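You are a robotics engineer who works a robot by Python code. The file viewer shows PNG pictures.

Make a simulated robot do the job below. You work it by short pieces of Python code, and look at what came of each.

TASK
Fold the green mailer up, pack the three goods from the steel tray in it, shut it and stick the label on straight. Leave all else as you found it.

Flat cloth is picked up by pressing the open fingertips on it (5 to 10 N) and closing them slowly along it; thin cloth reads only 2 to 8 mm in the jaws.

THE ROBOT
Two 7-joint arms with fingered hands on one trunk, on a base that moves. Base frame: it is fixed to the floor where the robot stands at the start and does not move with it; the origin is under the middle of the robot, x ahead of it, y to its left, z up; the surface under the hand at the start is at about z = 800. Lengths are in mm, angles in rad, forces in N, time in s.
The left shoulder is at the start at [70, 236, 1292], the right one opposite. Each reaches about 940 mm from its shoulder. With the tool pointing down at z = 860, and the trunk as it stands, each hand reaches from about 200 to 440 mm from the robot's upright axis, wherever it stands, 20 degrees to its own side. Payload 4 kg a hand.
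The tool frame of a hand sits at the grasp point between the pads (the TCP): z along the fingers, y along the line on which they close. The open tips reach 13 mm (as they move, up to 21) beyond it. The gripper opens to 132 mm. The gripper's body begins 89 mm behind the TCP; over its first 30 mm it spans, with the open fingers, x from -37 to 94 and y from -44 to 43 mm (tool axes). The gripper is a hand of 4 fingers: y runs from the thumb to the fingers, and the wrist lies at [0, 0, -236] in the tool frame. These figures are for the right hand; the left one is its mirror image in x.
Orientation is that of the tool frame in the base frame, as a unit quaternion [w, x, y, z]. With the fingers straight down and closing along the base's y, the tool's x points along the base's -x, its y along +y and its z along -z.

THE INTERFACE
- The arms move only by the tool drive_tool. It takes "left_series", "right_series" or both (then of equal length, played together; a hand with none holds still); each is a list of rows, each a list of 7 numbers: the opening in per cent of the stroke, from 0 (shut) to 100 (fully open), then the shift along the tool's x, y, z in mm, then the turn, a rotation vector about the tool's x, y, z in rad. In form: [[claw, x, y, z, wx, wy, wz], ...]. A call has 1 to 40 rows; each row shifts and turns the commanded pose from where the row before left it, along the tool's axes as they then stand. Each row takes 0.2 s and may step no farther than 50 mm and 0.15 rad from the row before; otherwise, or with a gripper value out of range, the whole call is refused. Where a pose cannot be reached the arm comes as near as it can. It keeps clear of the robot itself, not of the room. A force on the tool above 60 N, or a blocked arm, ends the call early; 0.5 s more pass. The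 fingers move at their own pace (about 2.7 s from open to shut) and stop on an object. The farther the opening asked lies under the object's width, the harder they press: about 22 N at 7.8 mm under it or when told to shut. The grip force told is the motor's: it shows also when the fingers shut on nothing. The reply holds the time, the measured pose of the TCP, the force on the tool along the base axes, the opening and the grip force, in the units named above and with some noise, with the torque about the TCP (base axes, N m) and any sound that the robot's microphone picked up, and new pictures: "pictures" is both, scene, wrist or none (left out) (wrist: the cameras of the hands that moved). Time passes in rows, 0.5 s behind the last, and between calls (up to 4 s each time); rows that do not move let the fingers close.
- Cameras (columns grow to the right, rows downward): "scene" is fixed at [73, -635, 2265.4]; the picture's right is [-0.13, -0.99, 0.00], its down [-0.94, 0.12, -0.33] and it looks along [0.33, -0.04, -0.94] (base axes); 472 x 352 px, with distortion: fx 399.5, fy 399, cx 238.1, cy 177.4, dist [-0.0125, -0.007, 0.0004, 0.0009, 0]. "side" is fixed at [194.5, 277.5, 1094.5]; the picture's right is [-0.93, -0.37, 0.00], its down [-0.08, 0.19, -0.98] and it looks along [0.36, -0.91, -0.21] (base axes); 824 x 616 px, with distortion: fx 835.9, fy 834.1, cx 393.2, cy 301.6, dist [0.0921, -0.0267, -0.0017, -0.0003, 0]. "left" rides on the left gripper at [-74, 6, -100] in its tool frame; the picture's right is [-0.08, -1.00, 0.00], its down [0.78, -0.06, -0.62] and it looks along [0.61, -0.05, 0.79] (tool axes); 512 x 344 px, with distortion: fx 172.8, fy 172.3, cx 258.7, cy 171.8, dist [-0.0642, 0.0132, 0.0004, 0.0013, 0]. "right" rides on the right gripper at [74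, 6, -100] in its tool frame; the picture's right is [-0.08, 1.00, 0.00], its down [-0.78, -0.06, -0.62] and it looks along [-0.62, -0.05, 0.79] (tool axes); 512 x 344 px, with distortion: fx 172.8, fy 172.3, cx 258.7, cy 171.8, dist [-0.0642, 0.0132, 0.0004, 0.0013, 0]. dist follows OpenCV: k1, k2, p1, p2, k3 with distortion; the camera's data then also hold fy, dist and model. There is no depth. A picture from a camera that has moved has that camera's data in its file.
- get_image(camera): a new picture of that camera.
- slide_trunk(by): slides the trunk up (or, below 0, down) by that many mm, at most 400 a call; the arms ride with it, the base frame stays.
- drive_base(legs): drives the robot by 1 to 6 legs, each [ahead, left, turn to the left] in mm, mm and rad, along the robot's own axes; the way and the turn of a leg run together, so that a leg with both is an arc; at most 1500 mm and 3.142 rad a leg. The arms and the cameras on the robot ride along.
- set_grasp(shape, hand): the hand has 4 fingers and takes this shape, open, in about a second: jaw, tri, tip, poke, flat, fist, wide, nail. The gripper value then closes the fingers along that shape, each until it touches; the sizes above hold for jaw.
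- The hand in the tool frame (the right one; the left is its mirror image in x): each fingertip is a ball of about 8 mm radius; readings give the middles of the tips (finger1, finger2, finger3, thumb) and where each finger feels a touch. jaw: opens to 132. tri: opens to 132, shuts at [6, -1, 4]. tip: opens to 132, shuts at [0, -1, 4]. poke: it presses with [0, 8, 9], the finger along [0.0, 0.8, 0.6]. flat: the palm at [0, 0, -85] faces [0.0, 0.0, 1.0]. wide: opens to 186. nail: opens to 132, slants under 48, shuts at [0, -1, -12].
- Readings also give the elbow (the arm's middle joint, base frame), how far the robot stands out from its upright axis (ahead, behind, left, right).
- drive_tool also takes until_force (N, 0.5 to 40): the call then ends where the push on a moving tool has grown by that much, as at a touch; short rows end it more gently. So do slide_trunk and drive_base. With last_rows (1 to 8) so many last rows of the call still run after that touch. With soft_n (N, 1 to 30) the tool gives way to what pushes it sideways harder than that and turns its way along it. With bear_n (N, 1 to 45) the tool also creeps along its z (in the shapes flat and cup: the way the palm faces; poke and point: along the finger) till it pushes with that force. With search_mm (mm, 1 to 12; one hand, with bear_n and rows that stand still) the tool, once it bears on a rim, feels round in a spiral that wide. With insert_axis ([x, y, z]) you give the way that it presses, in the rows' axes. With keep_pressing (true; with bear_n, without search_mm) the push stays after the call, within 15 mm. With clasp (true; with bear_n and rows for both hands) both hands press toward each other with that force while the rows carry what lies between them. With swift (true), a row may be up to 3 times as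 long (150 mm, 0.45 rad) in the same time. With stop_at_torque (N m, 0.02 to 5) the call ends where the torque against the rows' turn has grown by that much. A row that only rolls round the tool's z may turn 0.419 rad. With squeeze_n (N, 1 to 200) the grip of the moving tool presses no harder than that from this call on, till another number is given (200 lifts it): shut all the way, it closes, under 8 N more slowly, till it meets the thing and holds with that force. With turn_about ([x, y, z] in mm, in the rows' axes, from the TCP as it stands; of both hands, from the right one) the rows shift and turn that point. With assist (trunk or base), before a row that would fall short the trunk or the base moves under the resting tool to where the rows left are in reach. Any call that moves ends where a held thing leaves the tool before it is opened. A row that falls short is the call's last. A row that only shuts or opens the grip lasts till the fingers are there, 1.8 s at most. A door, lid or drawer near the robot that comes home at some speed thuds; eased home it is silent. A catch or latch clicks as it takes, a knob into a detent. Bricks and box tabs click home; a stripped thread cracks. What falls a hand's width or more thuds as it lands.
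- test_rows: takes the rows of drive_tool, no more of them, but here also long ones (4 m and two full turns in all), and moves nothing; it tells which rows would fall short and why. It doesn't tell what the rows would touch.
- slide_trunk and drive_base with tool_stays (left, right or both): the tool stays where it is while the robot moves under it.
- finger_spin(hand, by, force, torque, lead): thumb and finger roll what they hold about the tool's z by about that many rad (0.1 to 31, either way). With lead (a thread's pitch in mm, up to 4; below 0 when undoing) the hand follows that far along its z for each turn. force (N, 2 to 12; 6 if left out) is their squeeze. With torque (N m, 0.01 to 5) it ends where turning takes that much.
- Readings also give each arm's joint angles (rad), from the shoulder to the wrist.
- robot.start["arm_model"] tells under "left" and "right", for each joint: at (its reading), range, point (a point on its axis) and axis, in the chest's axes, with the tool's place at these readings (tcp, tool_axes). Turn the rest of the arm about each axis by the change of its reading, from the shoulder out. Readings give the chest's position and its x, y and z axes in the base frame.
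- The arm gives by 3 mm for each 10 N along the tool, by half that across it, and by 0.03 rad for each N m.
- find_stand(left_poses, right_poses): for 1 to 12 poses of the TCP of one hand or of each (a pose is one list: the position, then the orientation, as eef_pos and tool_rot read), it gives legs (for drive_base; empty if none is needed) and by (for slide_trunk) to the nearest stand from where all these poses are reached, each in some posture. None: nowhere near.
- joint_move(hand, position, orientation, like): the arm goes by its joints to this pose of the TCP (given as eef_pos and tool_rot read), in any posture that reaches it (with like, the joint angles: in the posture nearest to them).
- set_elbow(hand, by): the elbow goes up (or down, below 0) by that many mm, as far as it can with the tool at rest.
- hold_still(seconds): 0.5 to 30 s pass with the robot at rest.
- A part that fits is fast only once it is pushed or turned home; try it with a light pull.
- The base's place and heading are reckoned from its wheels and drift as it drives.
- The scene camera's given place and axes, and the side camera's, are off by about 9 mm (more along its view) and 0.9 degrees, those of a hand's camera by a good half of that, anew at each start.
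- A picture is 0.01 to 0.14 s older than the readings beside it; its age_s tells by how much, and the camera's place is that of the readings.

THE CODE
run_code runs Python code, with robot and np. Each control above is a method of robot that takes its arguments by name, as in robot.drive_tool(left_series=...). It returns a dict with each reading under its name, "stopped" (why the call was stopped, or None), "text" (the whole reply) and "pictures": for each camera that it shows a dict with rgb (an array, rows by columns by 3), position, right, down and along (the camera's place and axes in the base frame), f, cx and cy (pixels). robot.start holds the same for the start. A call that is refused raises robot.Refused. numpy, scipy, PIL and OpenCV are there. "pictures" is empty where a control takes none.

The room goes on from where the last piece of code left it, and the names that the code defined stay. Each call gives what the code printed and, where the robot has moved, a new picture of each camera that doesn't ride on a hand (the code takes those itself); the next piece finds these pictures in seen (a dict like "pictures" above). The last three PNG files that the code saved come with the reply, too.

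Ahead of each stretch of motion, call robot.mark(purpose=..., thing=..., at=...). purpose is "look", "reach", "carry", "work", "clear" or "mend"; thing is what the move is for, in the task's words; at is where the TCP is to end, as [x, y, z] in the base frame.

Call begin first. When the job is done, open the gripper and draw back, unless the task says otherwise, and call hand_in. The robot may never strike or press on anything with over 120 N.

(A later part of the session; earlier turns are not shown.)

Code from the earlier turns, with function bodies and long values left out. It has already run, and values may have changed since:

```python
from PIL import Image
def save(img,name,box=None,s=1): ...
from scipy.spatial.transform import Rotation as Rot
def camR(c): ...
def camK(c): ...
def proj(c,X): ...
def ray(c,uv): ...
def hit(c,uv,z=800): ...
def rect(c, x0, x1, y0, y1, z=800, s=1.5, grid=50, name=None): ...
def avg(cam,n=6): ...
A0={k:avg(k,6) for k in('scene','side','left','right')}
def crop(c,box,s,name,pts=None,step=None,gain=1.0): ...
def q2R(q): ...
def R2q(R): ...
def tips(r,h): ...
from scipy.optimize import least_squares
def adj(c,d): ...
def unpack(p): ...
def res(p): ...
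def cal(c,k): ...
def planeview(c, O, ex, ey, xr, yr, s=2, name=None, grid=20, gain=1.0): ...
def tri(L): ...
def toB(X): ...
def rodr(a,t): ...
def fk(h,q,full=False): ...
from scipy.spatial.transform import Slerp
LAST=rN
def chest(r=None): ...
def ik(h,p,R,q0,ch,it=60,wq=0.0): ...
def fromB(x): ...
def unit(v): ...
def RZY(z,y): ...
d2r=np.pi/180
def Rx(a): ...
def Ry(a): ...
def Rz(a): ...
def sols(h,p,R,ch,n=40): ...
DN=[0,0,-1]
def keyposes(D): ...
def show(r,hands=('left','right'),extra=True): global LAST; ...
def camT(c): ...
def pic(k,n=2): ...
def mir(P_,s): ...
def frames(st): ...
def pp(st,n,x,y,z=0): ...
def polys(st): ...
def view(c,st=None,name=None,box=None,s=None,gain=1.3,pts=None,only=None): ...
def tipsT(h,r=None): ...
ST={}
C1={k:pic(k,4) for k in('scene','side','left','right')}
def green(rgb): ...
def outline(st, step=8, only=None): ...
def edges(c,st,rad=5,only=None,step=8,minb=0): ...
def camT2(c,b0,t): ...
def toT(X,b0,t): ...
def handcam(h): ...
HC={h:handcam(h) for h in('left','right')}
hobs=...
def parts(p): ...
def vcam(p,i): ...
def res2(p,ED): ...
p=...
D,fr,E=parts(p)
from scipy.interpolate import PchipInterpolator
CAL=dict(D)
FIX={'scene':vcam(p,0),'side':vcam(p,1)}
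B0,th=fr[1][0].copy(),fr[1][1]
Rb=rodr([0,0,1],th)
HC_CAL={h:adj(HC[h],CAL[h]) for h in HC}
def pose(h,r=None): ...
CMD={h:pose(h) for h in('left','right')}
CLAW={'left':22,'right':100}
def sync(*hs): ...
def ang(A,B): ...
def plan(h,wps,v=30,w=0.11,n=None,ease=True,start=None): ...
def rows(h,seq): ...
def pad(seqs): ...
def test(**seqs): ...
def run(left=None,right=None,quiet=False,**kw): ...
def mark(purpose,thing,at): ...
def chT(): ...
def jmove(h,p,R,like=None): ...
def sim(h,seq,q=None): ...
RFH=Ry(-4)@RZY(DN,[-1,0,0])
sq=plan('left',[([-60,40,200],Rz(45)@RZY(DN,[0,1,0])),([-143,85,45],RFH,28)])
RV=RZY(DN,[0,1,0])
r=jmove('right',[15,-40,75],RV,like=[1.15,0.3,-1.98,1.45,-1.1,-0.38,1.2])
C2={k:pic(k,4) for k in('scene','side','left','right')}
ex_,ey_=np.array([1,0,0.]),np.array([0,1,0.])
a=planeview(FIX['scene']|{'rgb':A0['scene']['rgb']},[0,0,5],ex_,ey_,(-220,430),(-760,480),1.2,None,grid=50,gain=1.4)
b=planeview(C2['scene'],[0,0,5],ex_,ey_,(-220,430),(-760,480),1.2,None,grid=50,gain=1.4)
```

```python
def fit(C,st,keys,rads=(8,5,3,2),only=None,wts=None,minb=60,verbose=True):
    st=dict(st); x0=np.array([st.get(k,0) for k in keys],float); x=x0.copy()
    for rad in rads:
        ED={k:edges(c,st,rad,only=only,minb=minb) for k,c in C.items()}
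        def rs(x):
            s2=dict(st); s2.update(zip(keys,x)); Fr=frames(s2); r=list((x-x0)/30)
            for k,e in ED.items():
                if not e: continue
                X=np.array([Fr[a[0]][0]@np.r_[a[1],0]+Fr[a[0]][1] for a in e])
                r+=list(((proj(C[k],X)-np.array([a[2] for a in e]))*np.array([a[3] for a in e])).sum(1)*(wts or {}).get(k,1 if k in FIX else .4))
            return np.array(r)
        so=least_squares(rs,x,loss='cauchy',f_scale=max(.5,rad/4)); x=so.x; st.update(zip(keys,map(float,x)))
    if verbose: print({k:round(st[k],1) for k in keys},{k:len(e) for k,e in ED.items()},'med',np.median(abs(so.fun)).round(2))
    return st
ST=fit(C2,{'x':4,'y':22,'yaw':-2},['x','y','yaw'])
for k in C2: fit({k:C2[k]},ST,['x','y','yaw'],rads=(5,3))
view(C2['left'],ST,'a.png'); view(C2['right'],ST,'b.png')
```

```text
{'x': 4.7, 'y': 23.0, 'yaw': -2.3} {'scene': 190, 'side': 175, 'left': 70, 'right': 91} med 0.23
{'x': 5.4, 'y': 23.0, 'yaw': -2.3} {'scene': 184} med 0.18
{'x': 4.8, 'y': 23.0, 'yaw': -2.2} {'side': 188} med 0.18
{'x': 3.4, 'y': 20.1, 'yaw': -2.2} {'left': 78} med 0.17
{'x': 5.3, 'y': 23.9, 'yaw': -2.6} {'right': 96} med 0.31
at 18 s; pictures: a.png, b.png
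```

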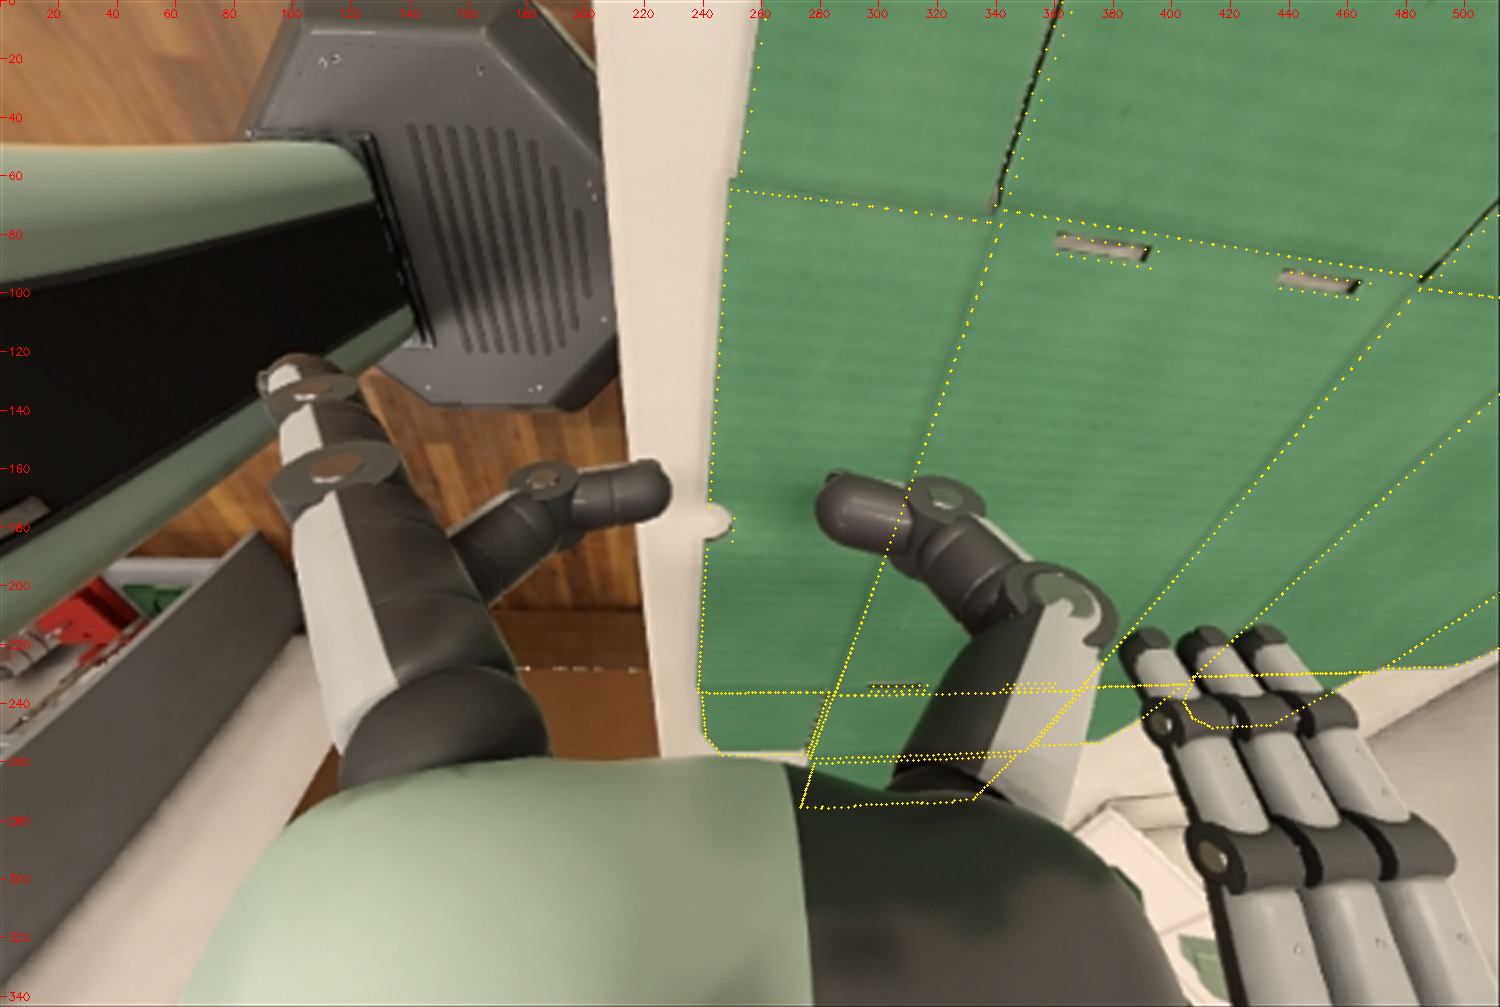

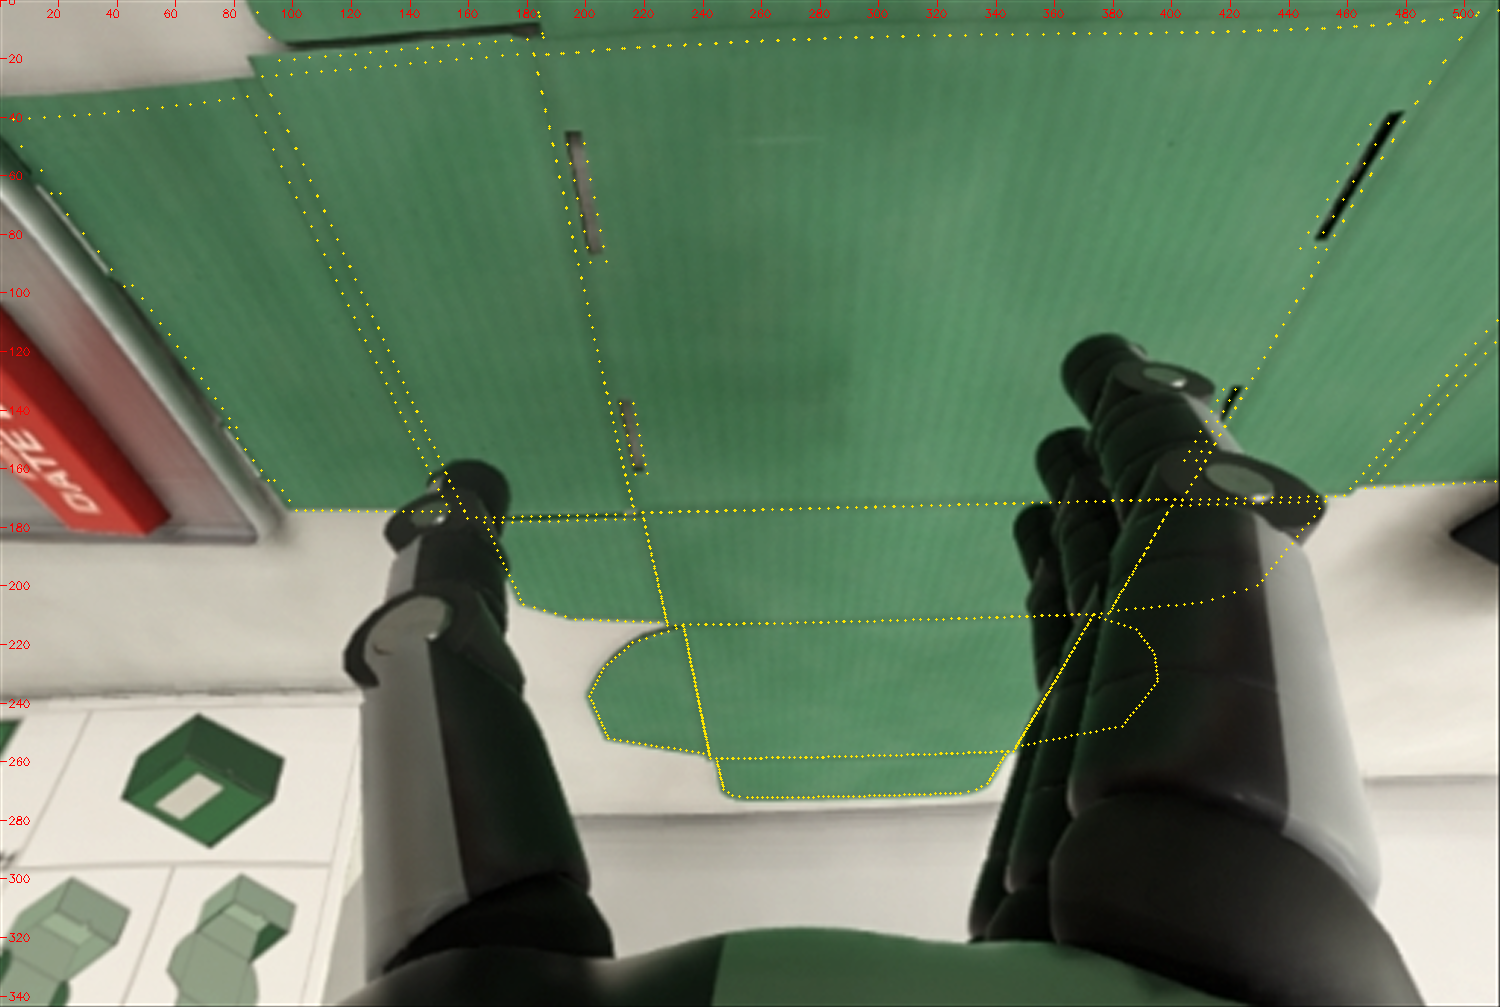

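```python
RAW2={k:avg(k,3) for k in('left','right')}; ST2=dict(ST)
def bx(x,y,z,st=None): return pp(st or ST,'base',x,y,z)
Ryaw=Rz(ST['yaw'])
sR=plan('right',[(bx(17,-45,27),Ryaw@RV,70)],v=12,n=8)
sL=plan('left',[(bx(-142,88,9),Ryaw@RFH,28)],v=12,n=8)
if test(left=sL,right=sR):
    mark('reach','green mailer floor',bx(17,-45,18))
    run(left=sL,right=sR)
    print(tipsT('right'),tipsT('left'))
    r=run(right=[(CMD['right'][0],CMD['right'][1],70)]*5,bear_n=12,keep_pressing=True)
    print(tipsT('right'))
```

```text
8 rows: every row is in reach
t 21.3 stopped: None
left B [-133.1  115.9    8.8] z [ 0.07 -0.01 -1.  ] y [-1.    0.04 -0.07] F [-0.2 -0.2 -0.7] open 35.4 grip 0.1 q [1.365, 0.375, -2.182, 1.97, -0.979, -0.506, -0.096]
right B [ 20.7 -21.7  26.9] z [ 0. -0. -1.] y [ 0.03  1.   -0.  ] F [ 0.3  0.1 -0.6] open 92.0 grip 0.0 q [1.281, 0.213, -1.827, 1.353, -1.199, -0.213, 1.182]
   err left [ 0.7 -0.7 -0.2] 0.007
   err right [ 0.8  1.  -0.1] 0.006
[[ -0.39  33.45  21.41]
 [ 22.38  32.19  22.12]
 [ 45.46  31.21  22.42]
 [ 18.41 -77.14  22.44]] [[-233.83  142.49   11.91]
 [-158.93  116.45   17.83]
 [-236.19   96.35   12.4 ]
 [-105.51  114.77   23.22]]
t 22.8 stopped: None
right B [ 21.4 -21.5  12.8] z [-0.    0.01 -1.  ] y [0.03 1.   0.01] F [-0.2 -0.8  4.7] open 91.0 grip 0.0 q [1.255, 0.204, -1.838, 1.307, -1.162, -0.215, 1.143]
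  > right_still pressing with: 12
  > right_touch: [[22.5, 56.0, 13.5], [0.3, 56.5, 14.3], [-23.5, 55.8, 13.8], [0.1, -63.1, 13.3]]
   err right [  1.5   1.1 -14.2] 0.01
[[ -0.17  31.85   7.96]
 [ 22.95  31.98   7.45]
 [ 46.79  29.87   7.92]
 [ 18.64 -78.35   8.47]]
at 23 s; pictures: scene, side
```

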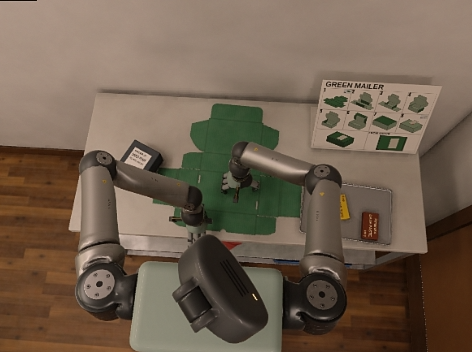

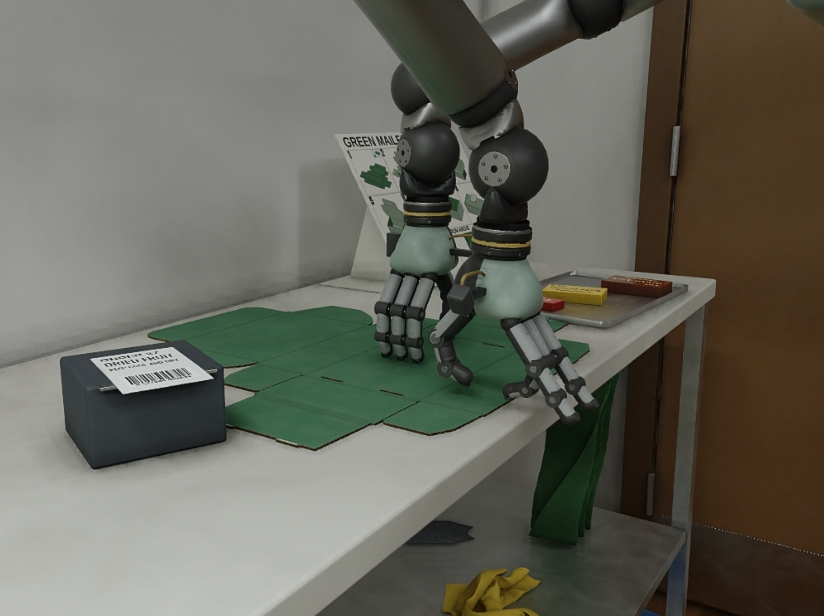

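```python
mark('reach','green mailer front wall',bx(-142,88,-1))
r=run(left=[(CMD['left'][0],CMD['left'][1],28)]*6,bear_n=3); show(r,('right',),False); print(tipsT('left'))
def look(ks=('scene','side','left','right'),n=2): return {k:pic(k,n) for k in ks}
C=look(('side','left'),3)
view(C['side'],ST,'a.png',box=(420,330,620,450),gain=1.8,pts=tipsT('left')); view(C['left'],ST,'b.png',box=(160,110,350,230),gain=1.4,pts=tipsT('left'))
```

```text
t 24.2 stopped: None
left B [-133.4  115.9    2.5] z [ 0.07 -0.   -1.  ] y [-1.    0.04 -0.07] F [-0.   0.4 -0.1] open 35.4 grip 0.1 q [1.354, 0.372, -2.185, 1.951, -0.967, -0.506, -0.113]
  > right_still pressing with: 12
  > right_touch: [[21.9, 57.1, 14.2], [-1.3, 58.3, 14.4], -, [-2.0, -62.5, 12.9]]
   err left [ 0.3 -0.6 -6.5] 0.002
t 24.2 stopped: None
right B [ 21.4 -21.9  12.9] z [-0.01  0.01 -1.  ] y [0.03 1.   0.01] F [-1.7 -2.8 13.7] open 92.6 grip 0.0 q [1.253, 0.206, -1.836, 1.307, -1.162, -0.209, 1.141]
[[-234.06  142.79    6.18]
 [-159.2   116.52   11.65]
 [-236.54   96.65    6.49]
 [-105.76  114.68   16.79]]
at 24 s; pictures: scene, side, a.png, b.png
```

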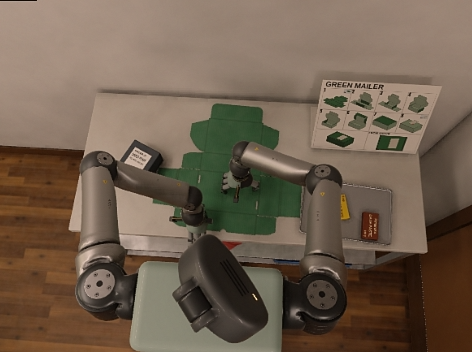

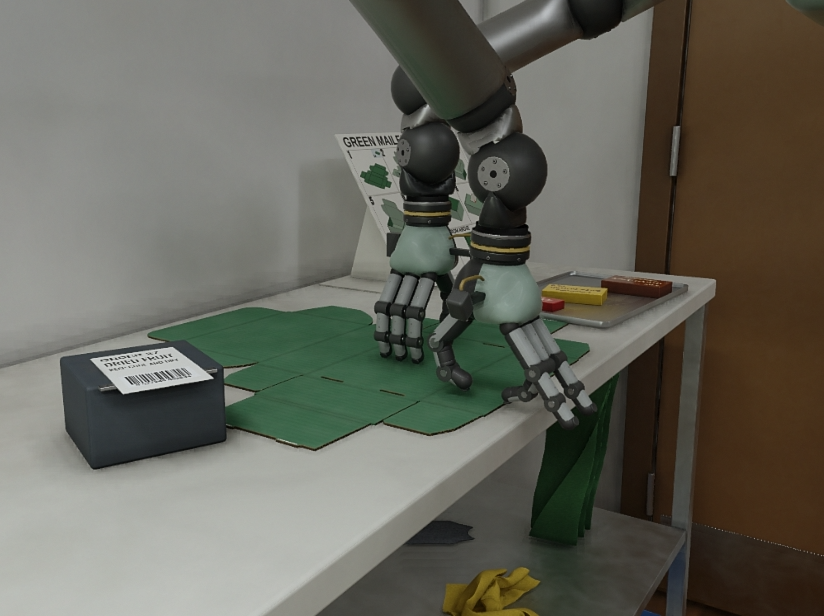

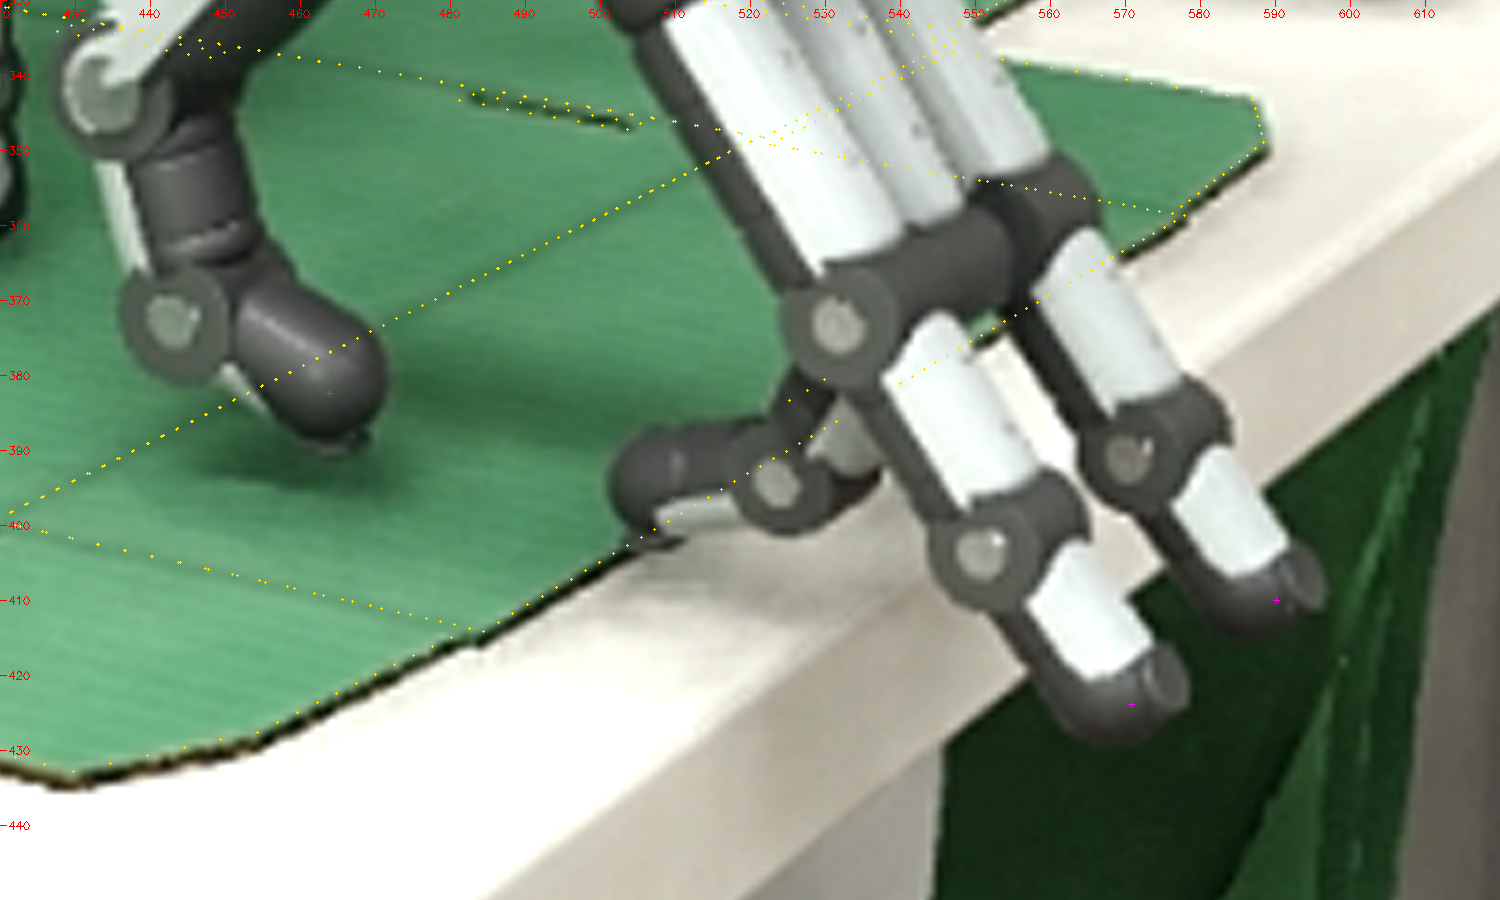

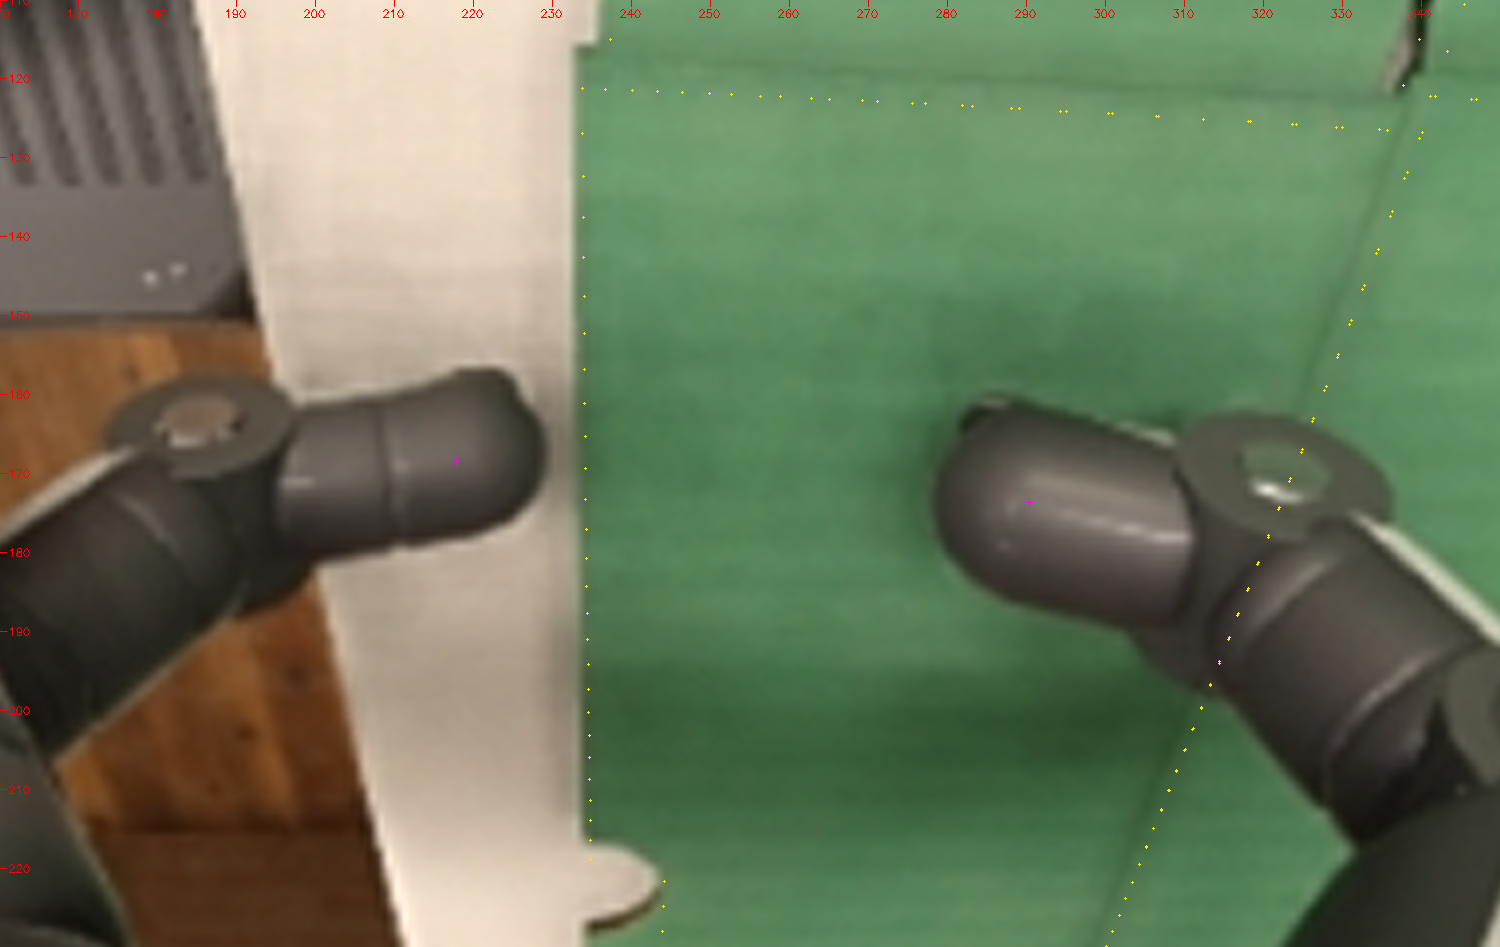

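```python
r=run(left=[(CMD['left'][0],CMD['left'][1],28)]*9,bear_n=3); print(tipsT('left')[1])
if 'left_touch' in r['text']:
    mark('work','green mailer front wall',CMD['left'][0]+Ryaw@[9,0,0])
    r=run(left=plan('left',[(CMD['left'][0]+Ryaw@[10,0,0],)],n=10,ease=False),bear_n=3); print(tipsT('left')[1])
C=look(('side','left'),3)
view(C['side'],ST,'a.png',box=(420,330,620,450),gain=1.8,pts=tipsT('left')); view(C['left'],None,'b.png',box=(160,110,350,230),gain=1.4,pts=tipsT('left'))
```

```text
t 26.5 stopped: None
left B [-133.3  115.7   -4.7] z [ 0.07 -0.   -1.  ] y [-1.    0.04 -0.07] F [-0.1 -0.   0.3] open 35.7 grip 0.1 q [1.337, 0.368, -2.19, 1.927, -0.951, -0.51, -0.133]
  > left_touch: [-, [0.4, 23.4, -3.3], -, -]
  > right_still pressing with: 12
  > right_touch: [[25.0, 56.9, 13.9], -, [-22.5, 57.0, 13.6], [1.9, -62.2, 12.7]]
   err left [ 0.2 -0.3 -7.2] 0.002
[-159.06  116.29    4.41]
t 29.0 stopped: None
left B [-125.9  116.2   -3.8] z [ 0.07 -0.01 -1.  ] y [-1.    0.04 -0.07] F [-4.1  0.8  3.1] open 38.5 grip 0.1 q [1.344, 0.37, -2.183, 1.911, -0.951, -0.485, -0.148]
  > left_touch: [-, [0.2, 23.9, -3.9], -, -]
  > right_still pressing with: 12
  > right_touch: [[23.2, 56.6, 14.1], [-0.1, 57.6, 14.1], [-23.8, 57.9, 13.8], [-0.2, -62.3, 13.1]]
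   err left [-2.7  0.9  0.9] 0.005
[-155.69  117.41    4.24]
at 29 s; pictures: scene, side, a.png, b.png
```

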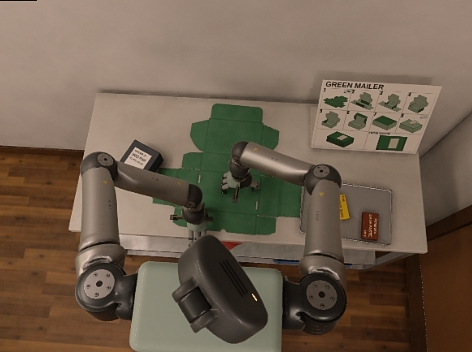

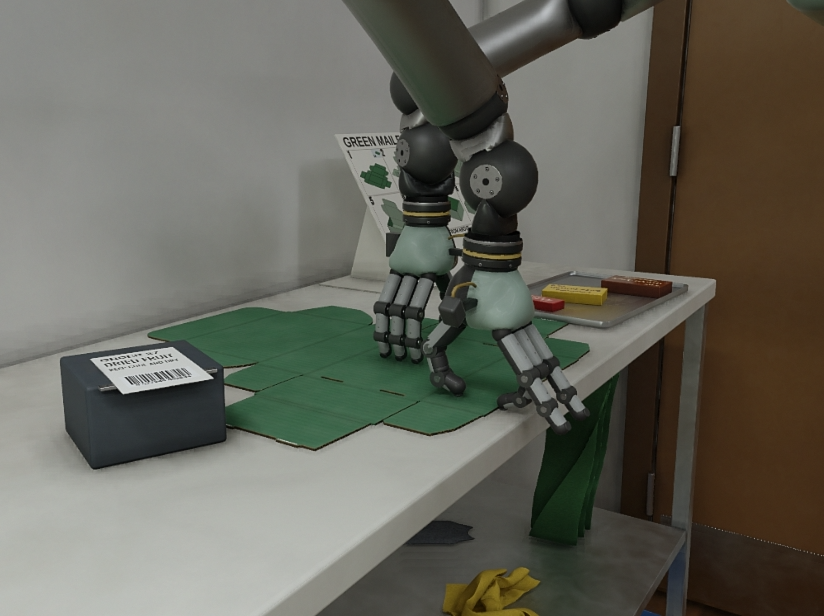

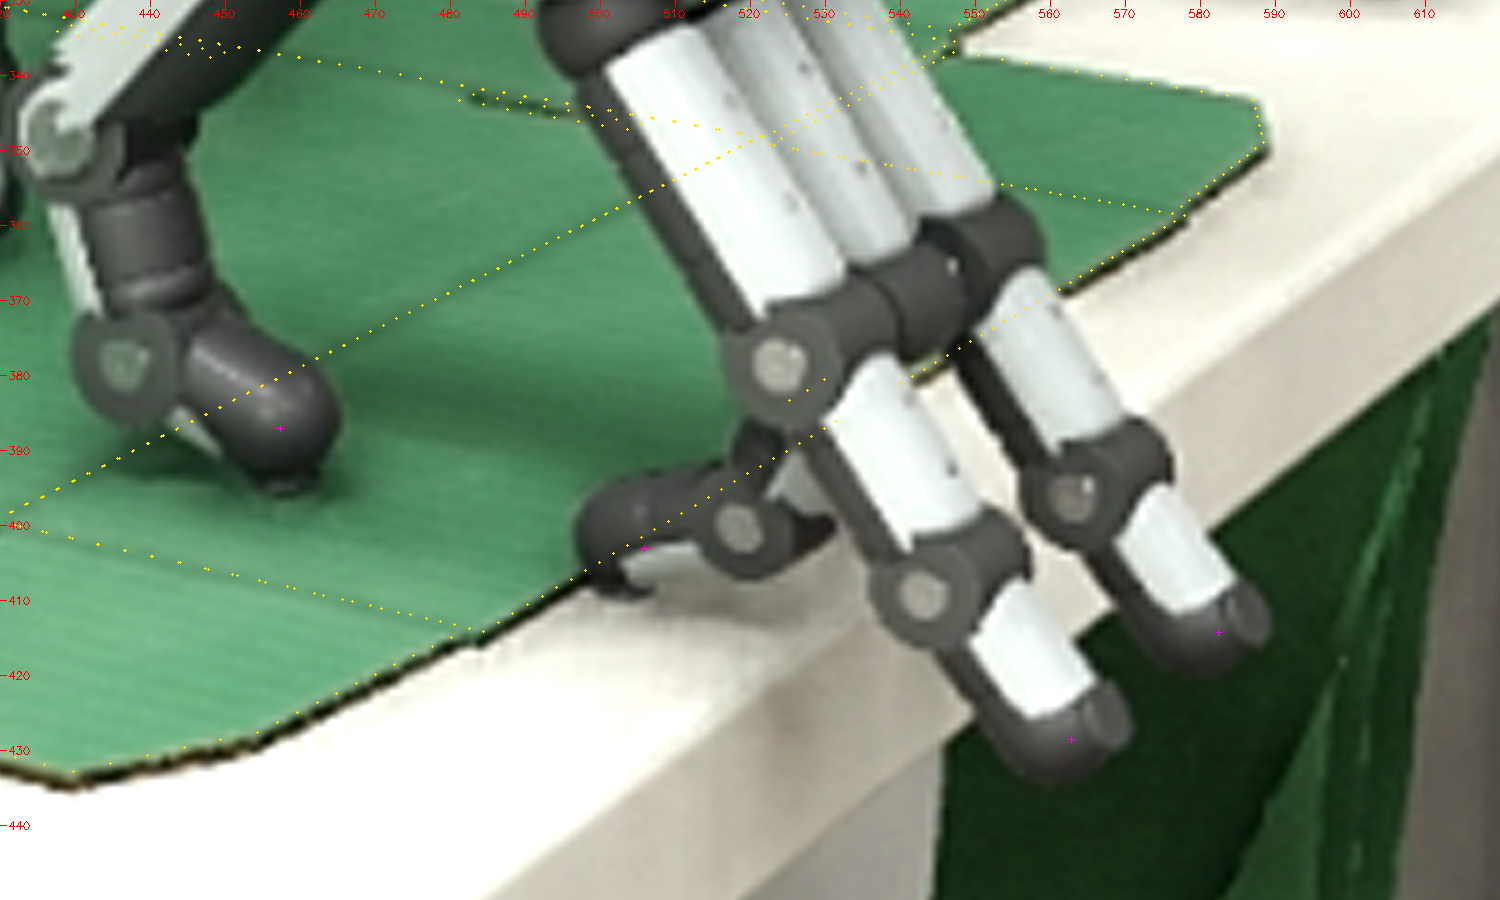

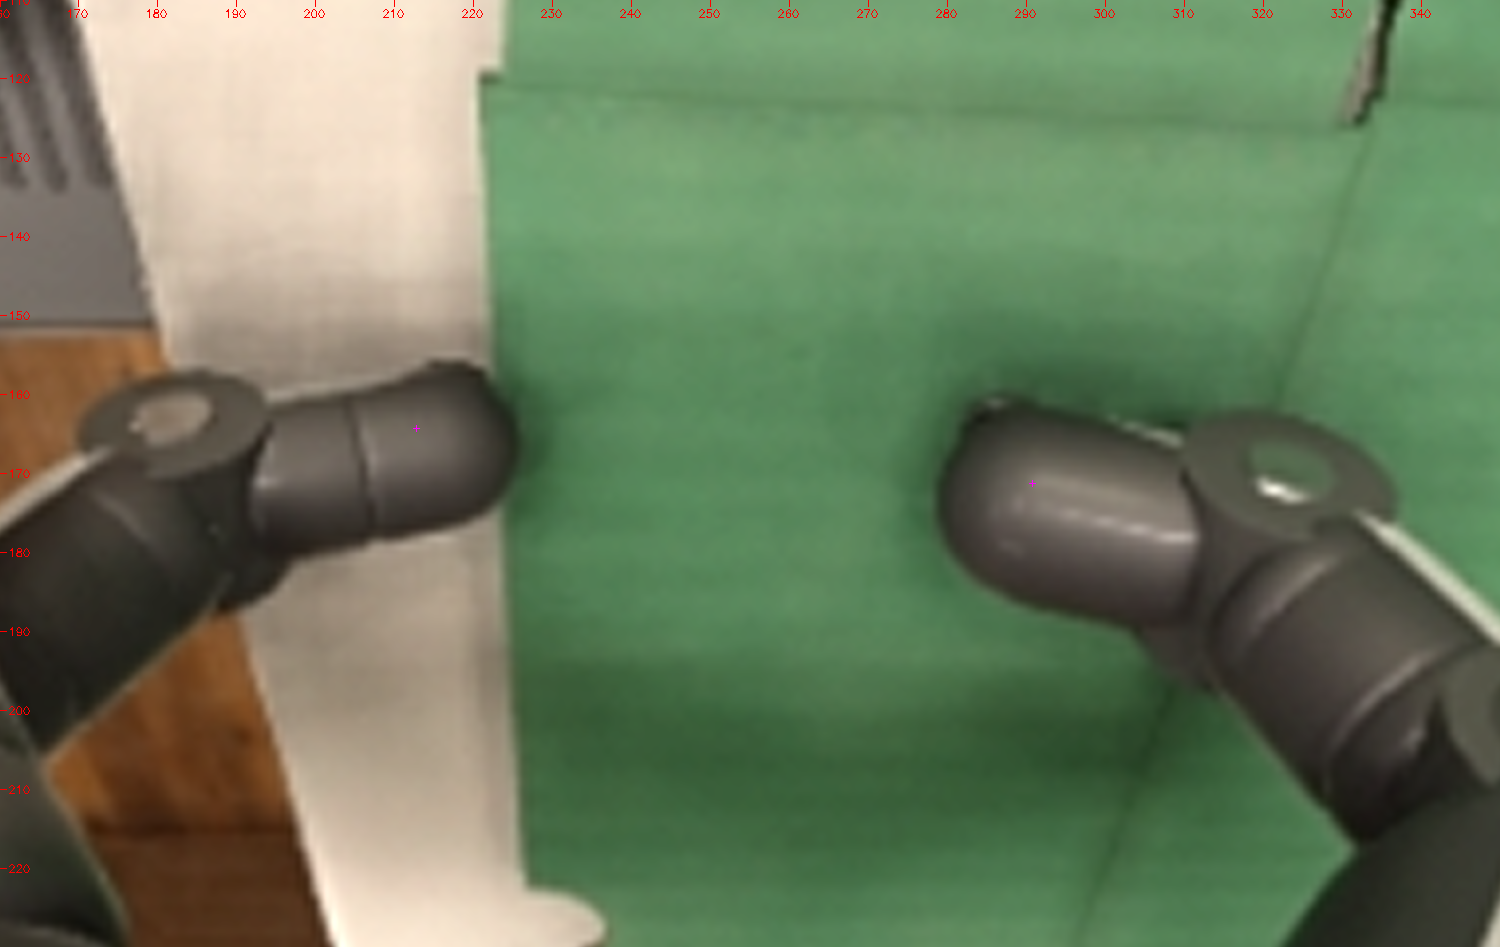

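```python
pH,RH=CMD['left']; cN=tipsT('left')[1]+Ryaw@[5,0,0]; cN[2]=-1.5; cT=RH.T@(cN-pH)
Hf=bx(-78.5,0,-1); axF=Ryaw@[0,1,0]
def hookF(phi,k=0.6,dr=1.5):
    Rh=rodr(axF,phi*d2r); c=Hf+Rh@(cN+Ryaw@[dr,0,0]-Hf); R=rodr(axF,k*phi*d2r)@RH; return (c-R@cT,R,28)
sq=[hookF(a,dr=min(1.5,a/2)) for a in (1,3,6,9,12,15)]
mark('work','green mailer front wall',sq[-1][0])
r=run(left=sq+[sq[-1]]*2)
C=look(('side','left'),2)
view(C['side'],None,'a.png',box=(370,300,620,450),gain=1.8); view(C['left'],None,'b.png',box=(160,110,350,230),gain=1.4)
```

```text
t 31.3 stopped: None
left B [-119.3  115.8   12. ] z [-0.09  0.   -1.  ] y [-0.99  0.04  0.09] F [-0.1  0.2  0.1] open 34.4 grip 0.1 q [1.381, 0.374, -2.129, 1.834, -1.014, -0.244, -0.201]
  > right_still pressing with: 12
  > right_touch: [-, -, [-23.1, 56.7, 13.7], [0.2, -63.1, 13.0]]
   err left [ 3.2 -0.2 -0.8] 0.005
at 31 s; pictures: scene, side, a.png, b.png
```

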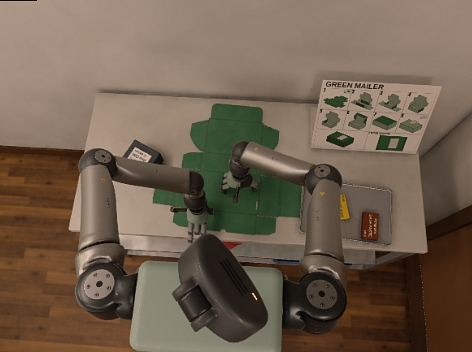

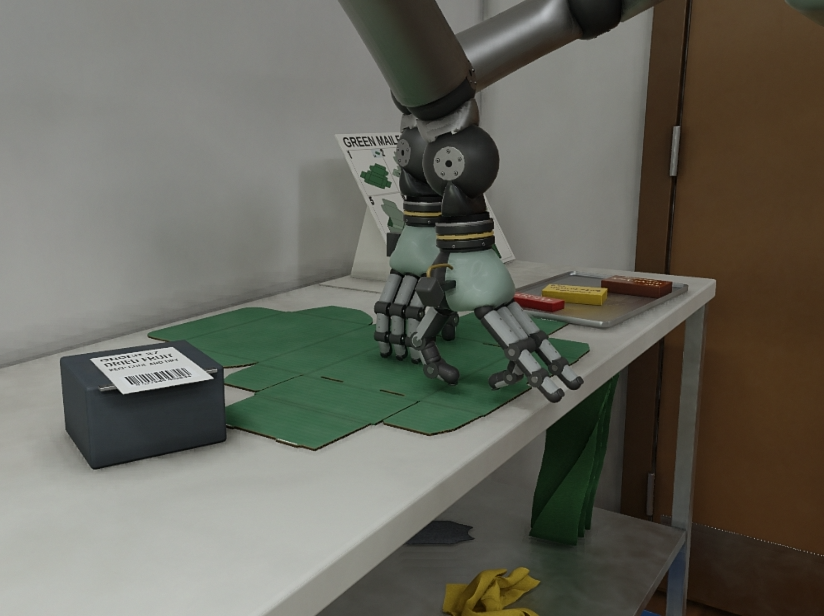

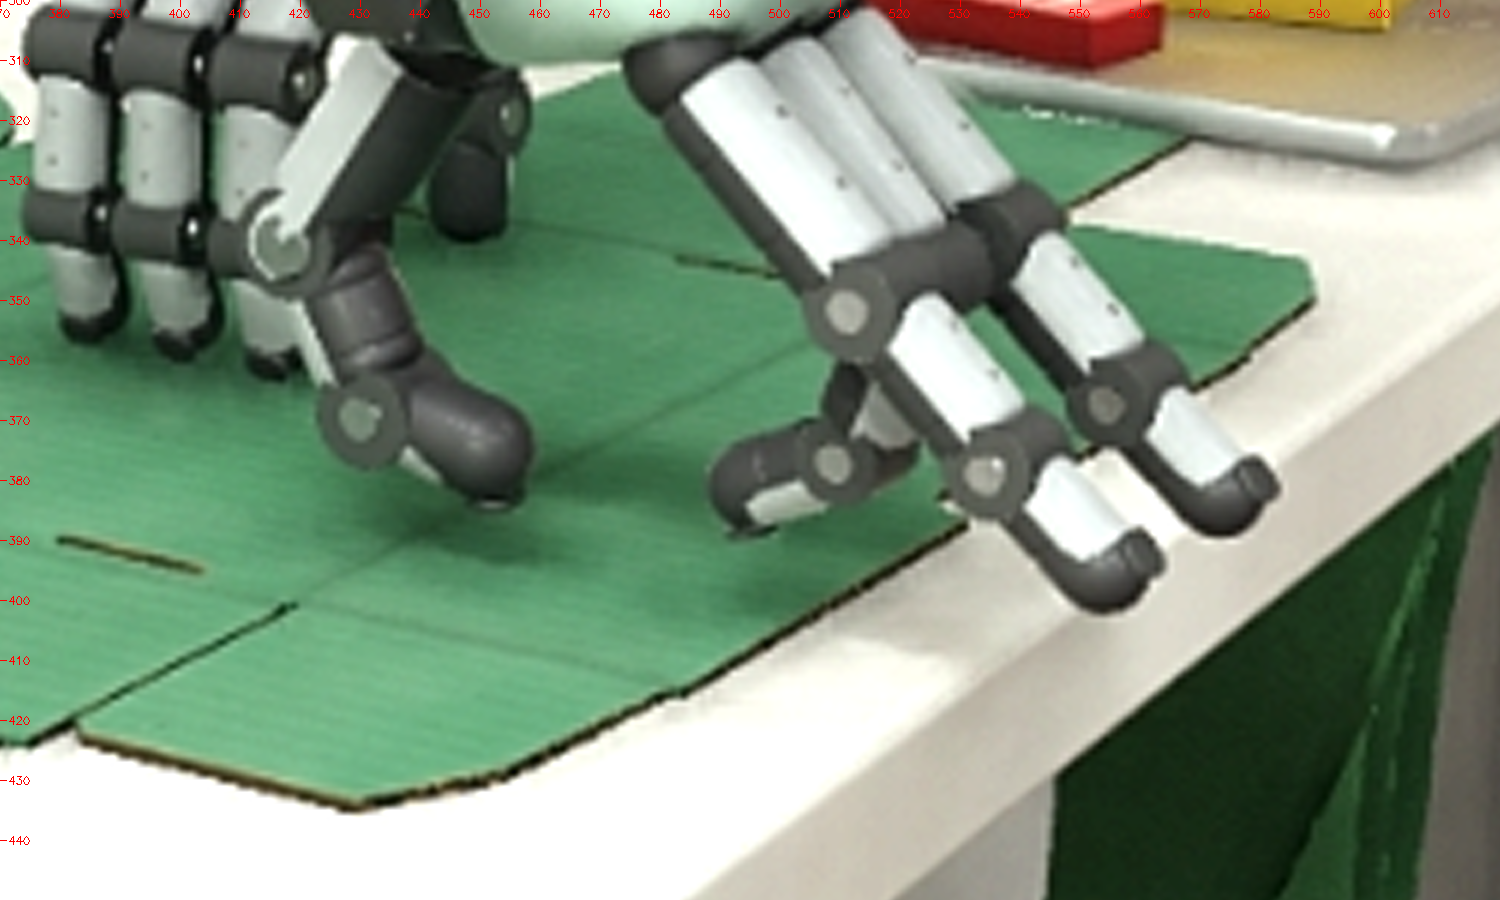

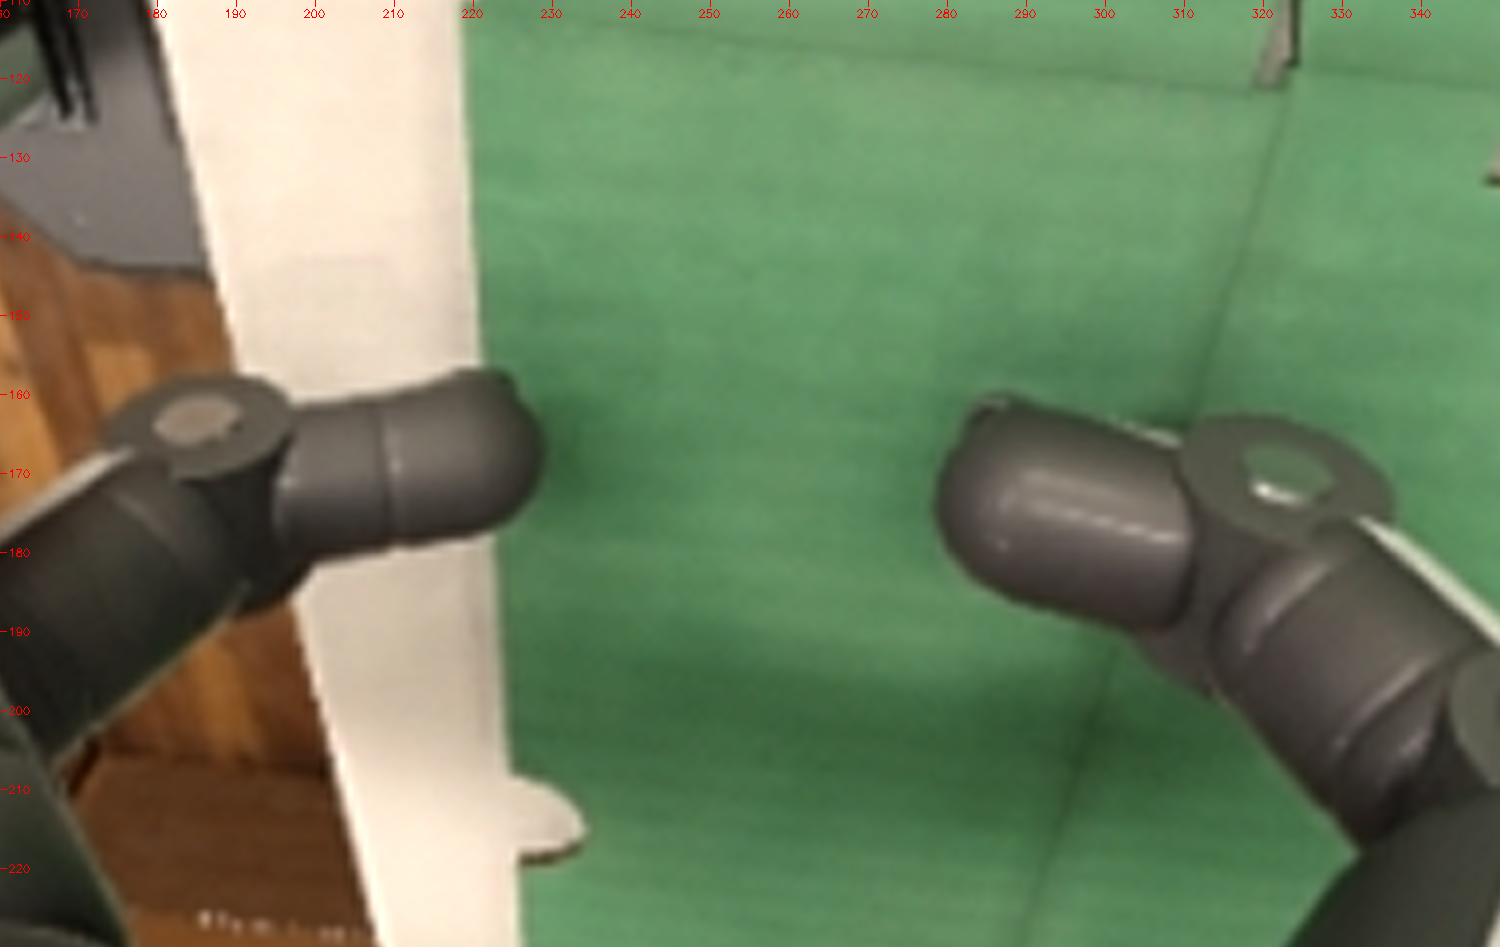

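```python
mark('carry','green mailer',[-120,-3,13])
r=robot.drive_base(legs=[[-80,0,0]],tool_stays='right'); show(r); sync('left','right'); print(r['robot x, y, heading'])
C=look(('scene','side','right'),2); ST=fit({k:C[k] for k in('scene','side')},ST,['x','y','yaw'],rads=(4,2)); fit({'right':C['right']},ST,['x','y','yaw'],rads=(6,3))
```

```text
t 34.1 stopped: None
left B [-200.5  114.6   10.6] z [-0.09  0.   -1.  ] y [-0.99  0.04  0.09] F [-0.2 -0.4  0.6] open 34.4 grip 0.1 q [1.381, 0.374, -2.129, 1.836, -1.014, -0.244, -0.201]
right B [ 20.7 -22.8  12.3] z [ 0.    0.01 -1.  ] y [0.04 1.   0.01] F [ 0.4 -2.1  9.8] open 91.8 grip 0.0 q [1.271, 0.04, -1.855, 0.86, -1.145, -0.04, 0.908]
  > right_still pressing with: 12
  > right_touch: [[23.1, 56.8, 14.3], [0.6, 58.1, 13.9], [-22.7, 57.3, 14.1], [1.0, -63.2, 13.4]]
[-36.5, -546.0, -0.181]
{'x': 5.0, 'y': 23.0, 'yaw': -2.2} {'scene': 173, 'side': 166} med 0.17
{'x': 6.4, 'y': 24.7, 'yaw': -2.9} {'right': 69} med 0.1
at 34 s; pictures: scene, side
```

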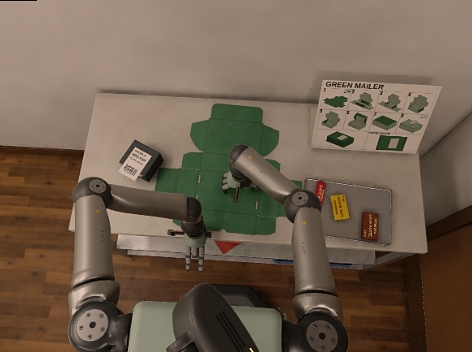

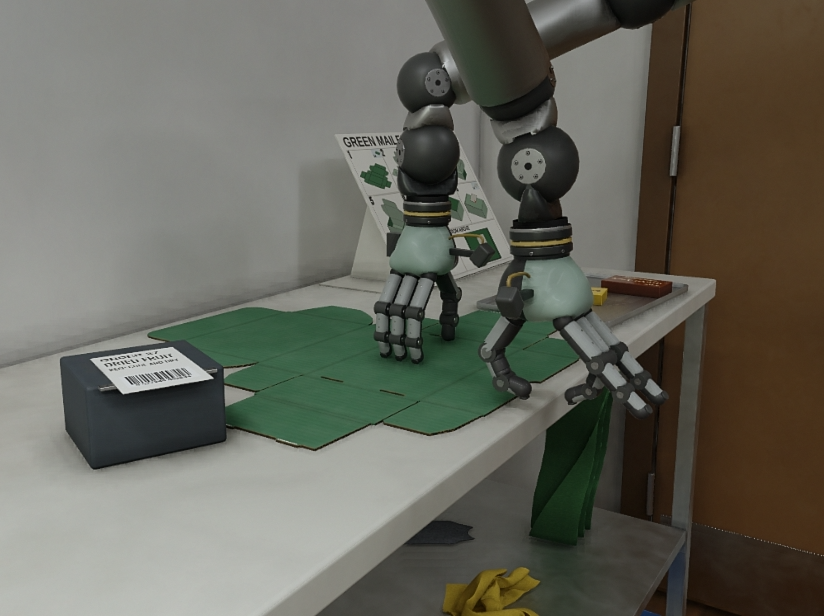

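```python
def dragpose(h,st0,st1):
    p0,R0=CMD[h]; dR=Rz(st1['yaw']-st0['yaw']); return np.r_[st1['x'],st1['y'],0]+dR@(p0-np.r_[st0['x'],st0['y'],0]),dR@R0
tg={'x':-136,'y':42,'yaw':0}
sq=plan('right',[dragpose('right',ST,{'x':-45,'y':34,'yaw':-1.4}),dragpose('right',ST,tg)],v=12)
test(right=sq)
mark('carry','green mailer',sq[-1][0])
r=run(right=sq+[sq[-1]],bear_n=11,keep_pressing=True)
C=look(n=2); ST=fit({k:C[k] for k in('scene','side')},tg,['x','y','yaw'])
view(C['side'],ST,'a.png',box=(220,250,824,560),gain=1.6); view(C['scene'],ST,'b.png',box=(110,110,330,290),gain=1.5)
```

```text
15 rows: every row is in reach
t 37.8 stopped: None
right B [-118.2   -1.6   12.5] z [ 0.01  0.01 -1.  ] y [0.01 1.   0.01] F [3.6 0.6 9.8] open 92.4 grip 0.1 q [1.197, 0.216, -1.798, 1.487, -1.218, -0.342, 1.267]
  > right_still pressing with: 11
  > right_touch: [[25.0, 57.2, 13.9], [0.5, 57.5, 13.8], [-20.6, 56.7, 13.7], [2.4, -62.2, 13.2]]
   err right [0.4 1.6 0.2] 0.005
{'x': -137.5, 'y': 38.3, 'yaw': -1.2} {'scene': 71, 'side': 47} med 0.77
at 38 s; pictures: scene, side, a.png, b.png
```

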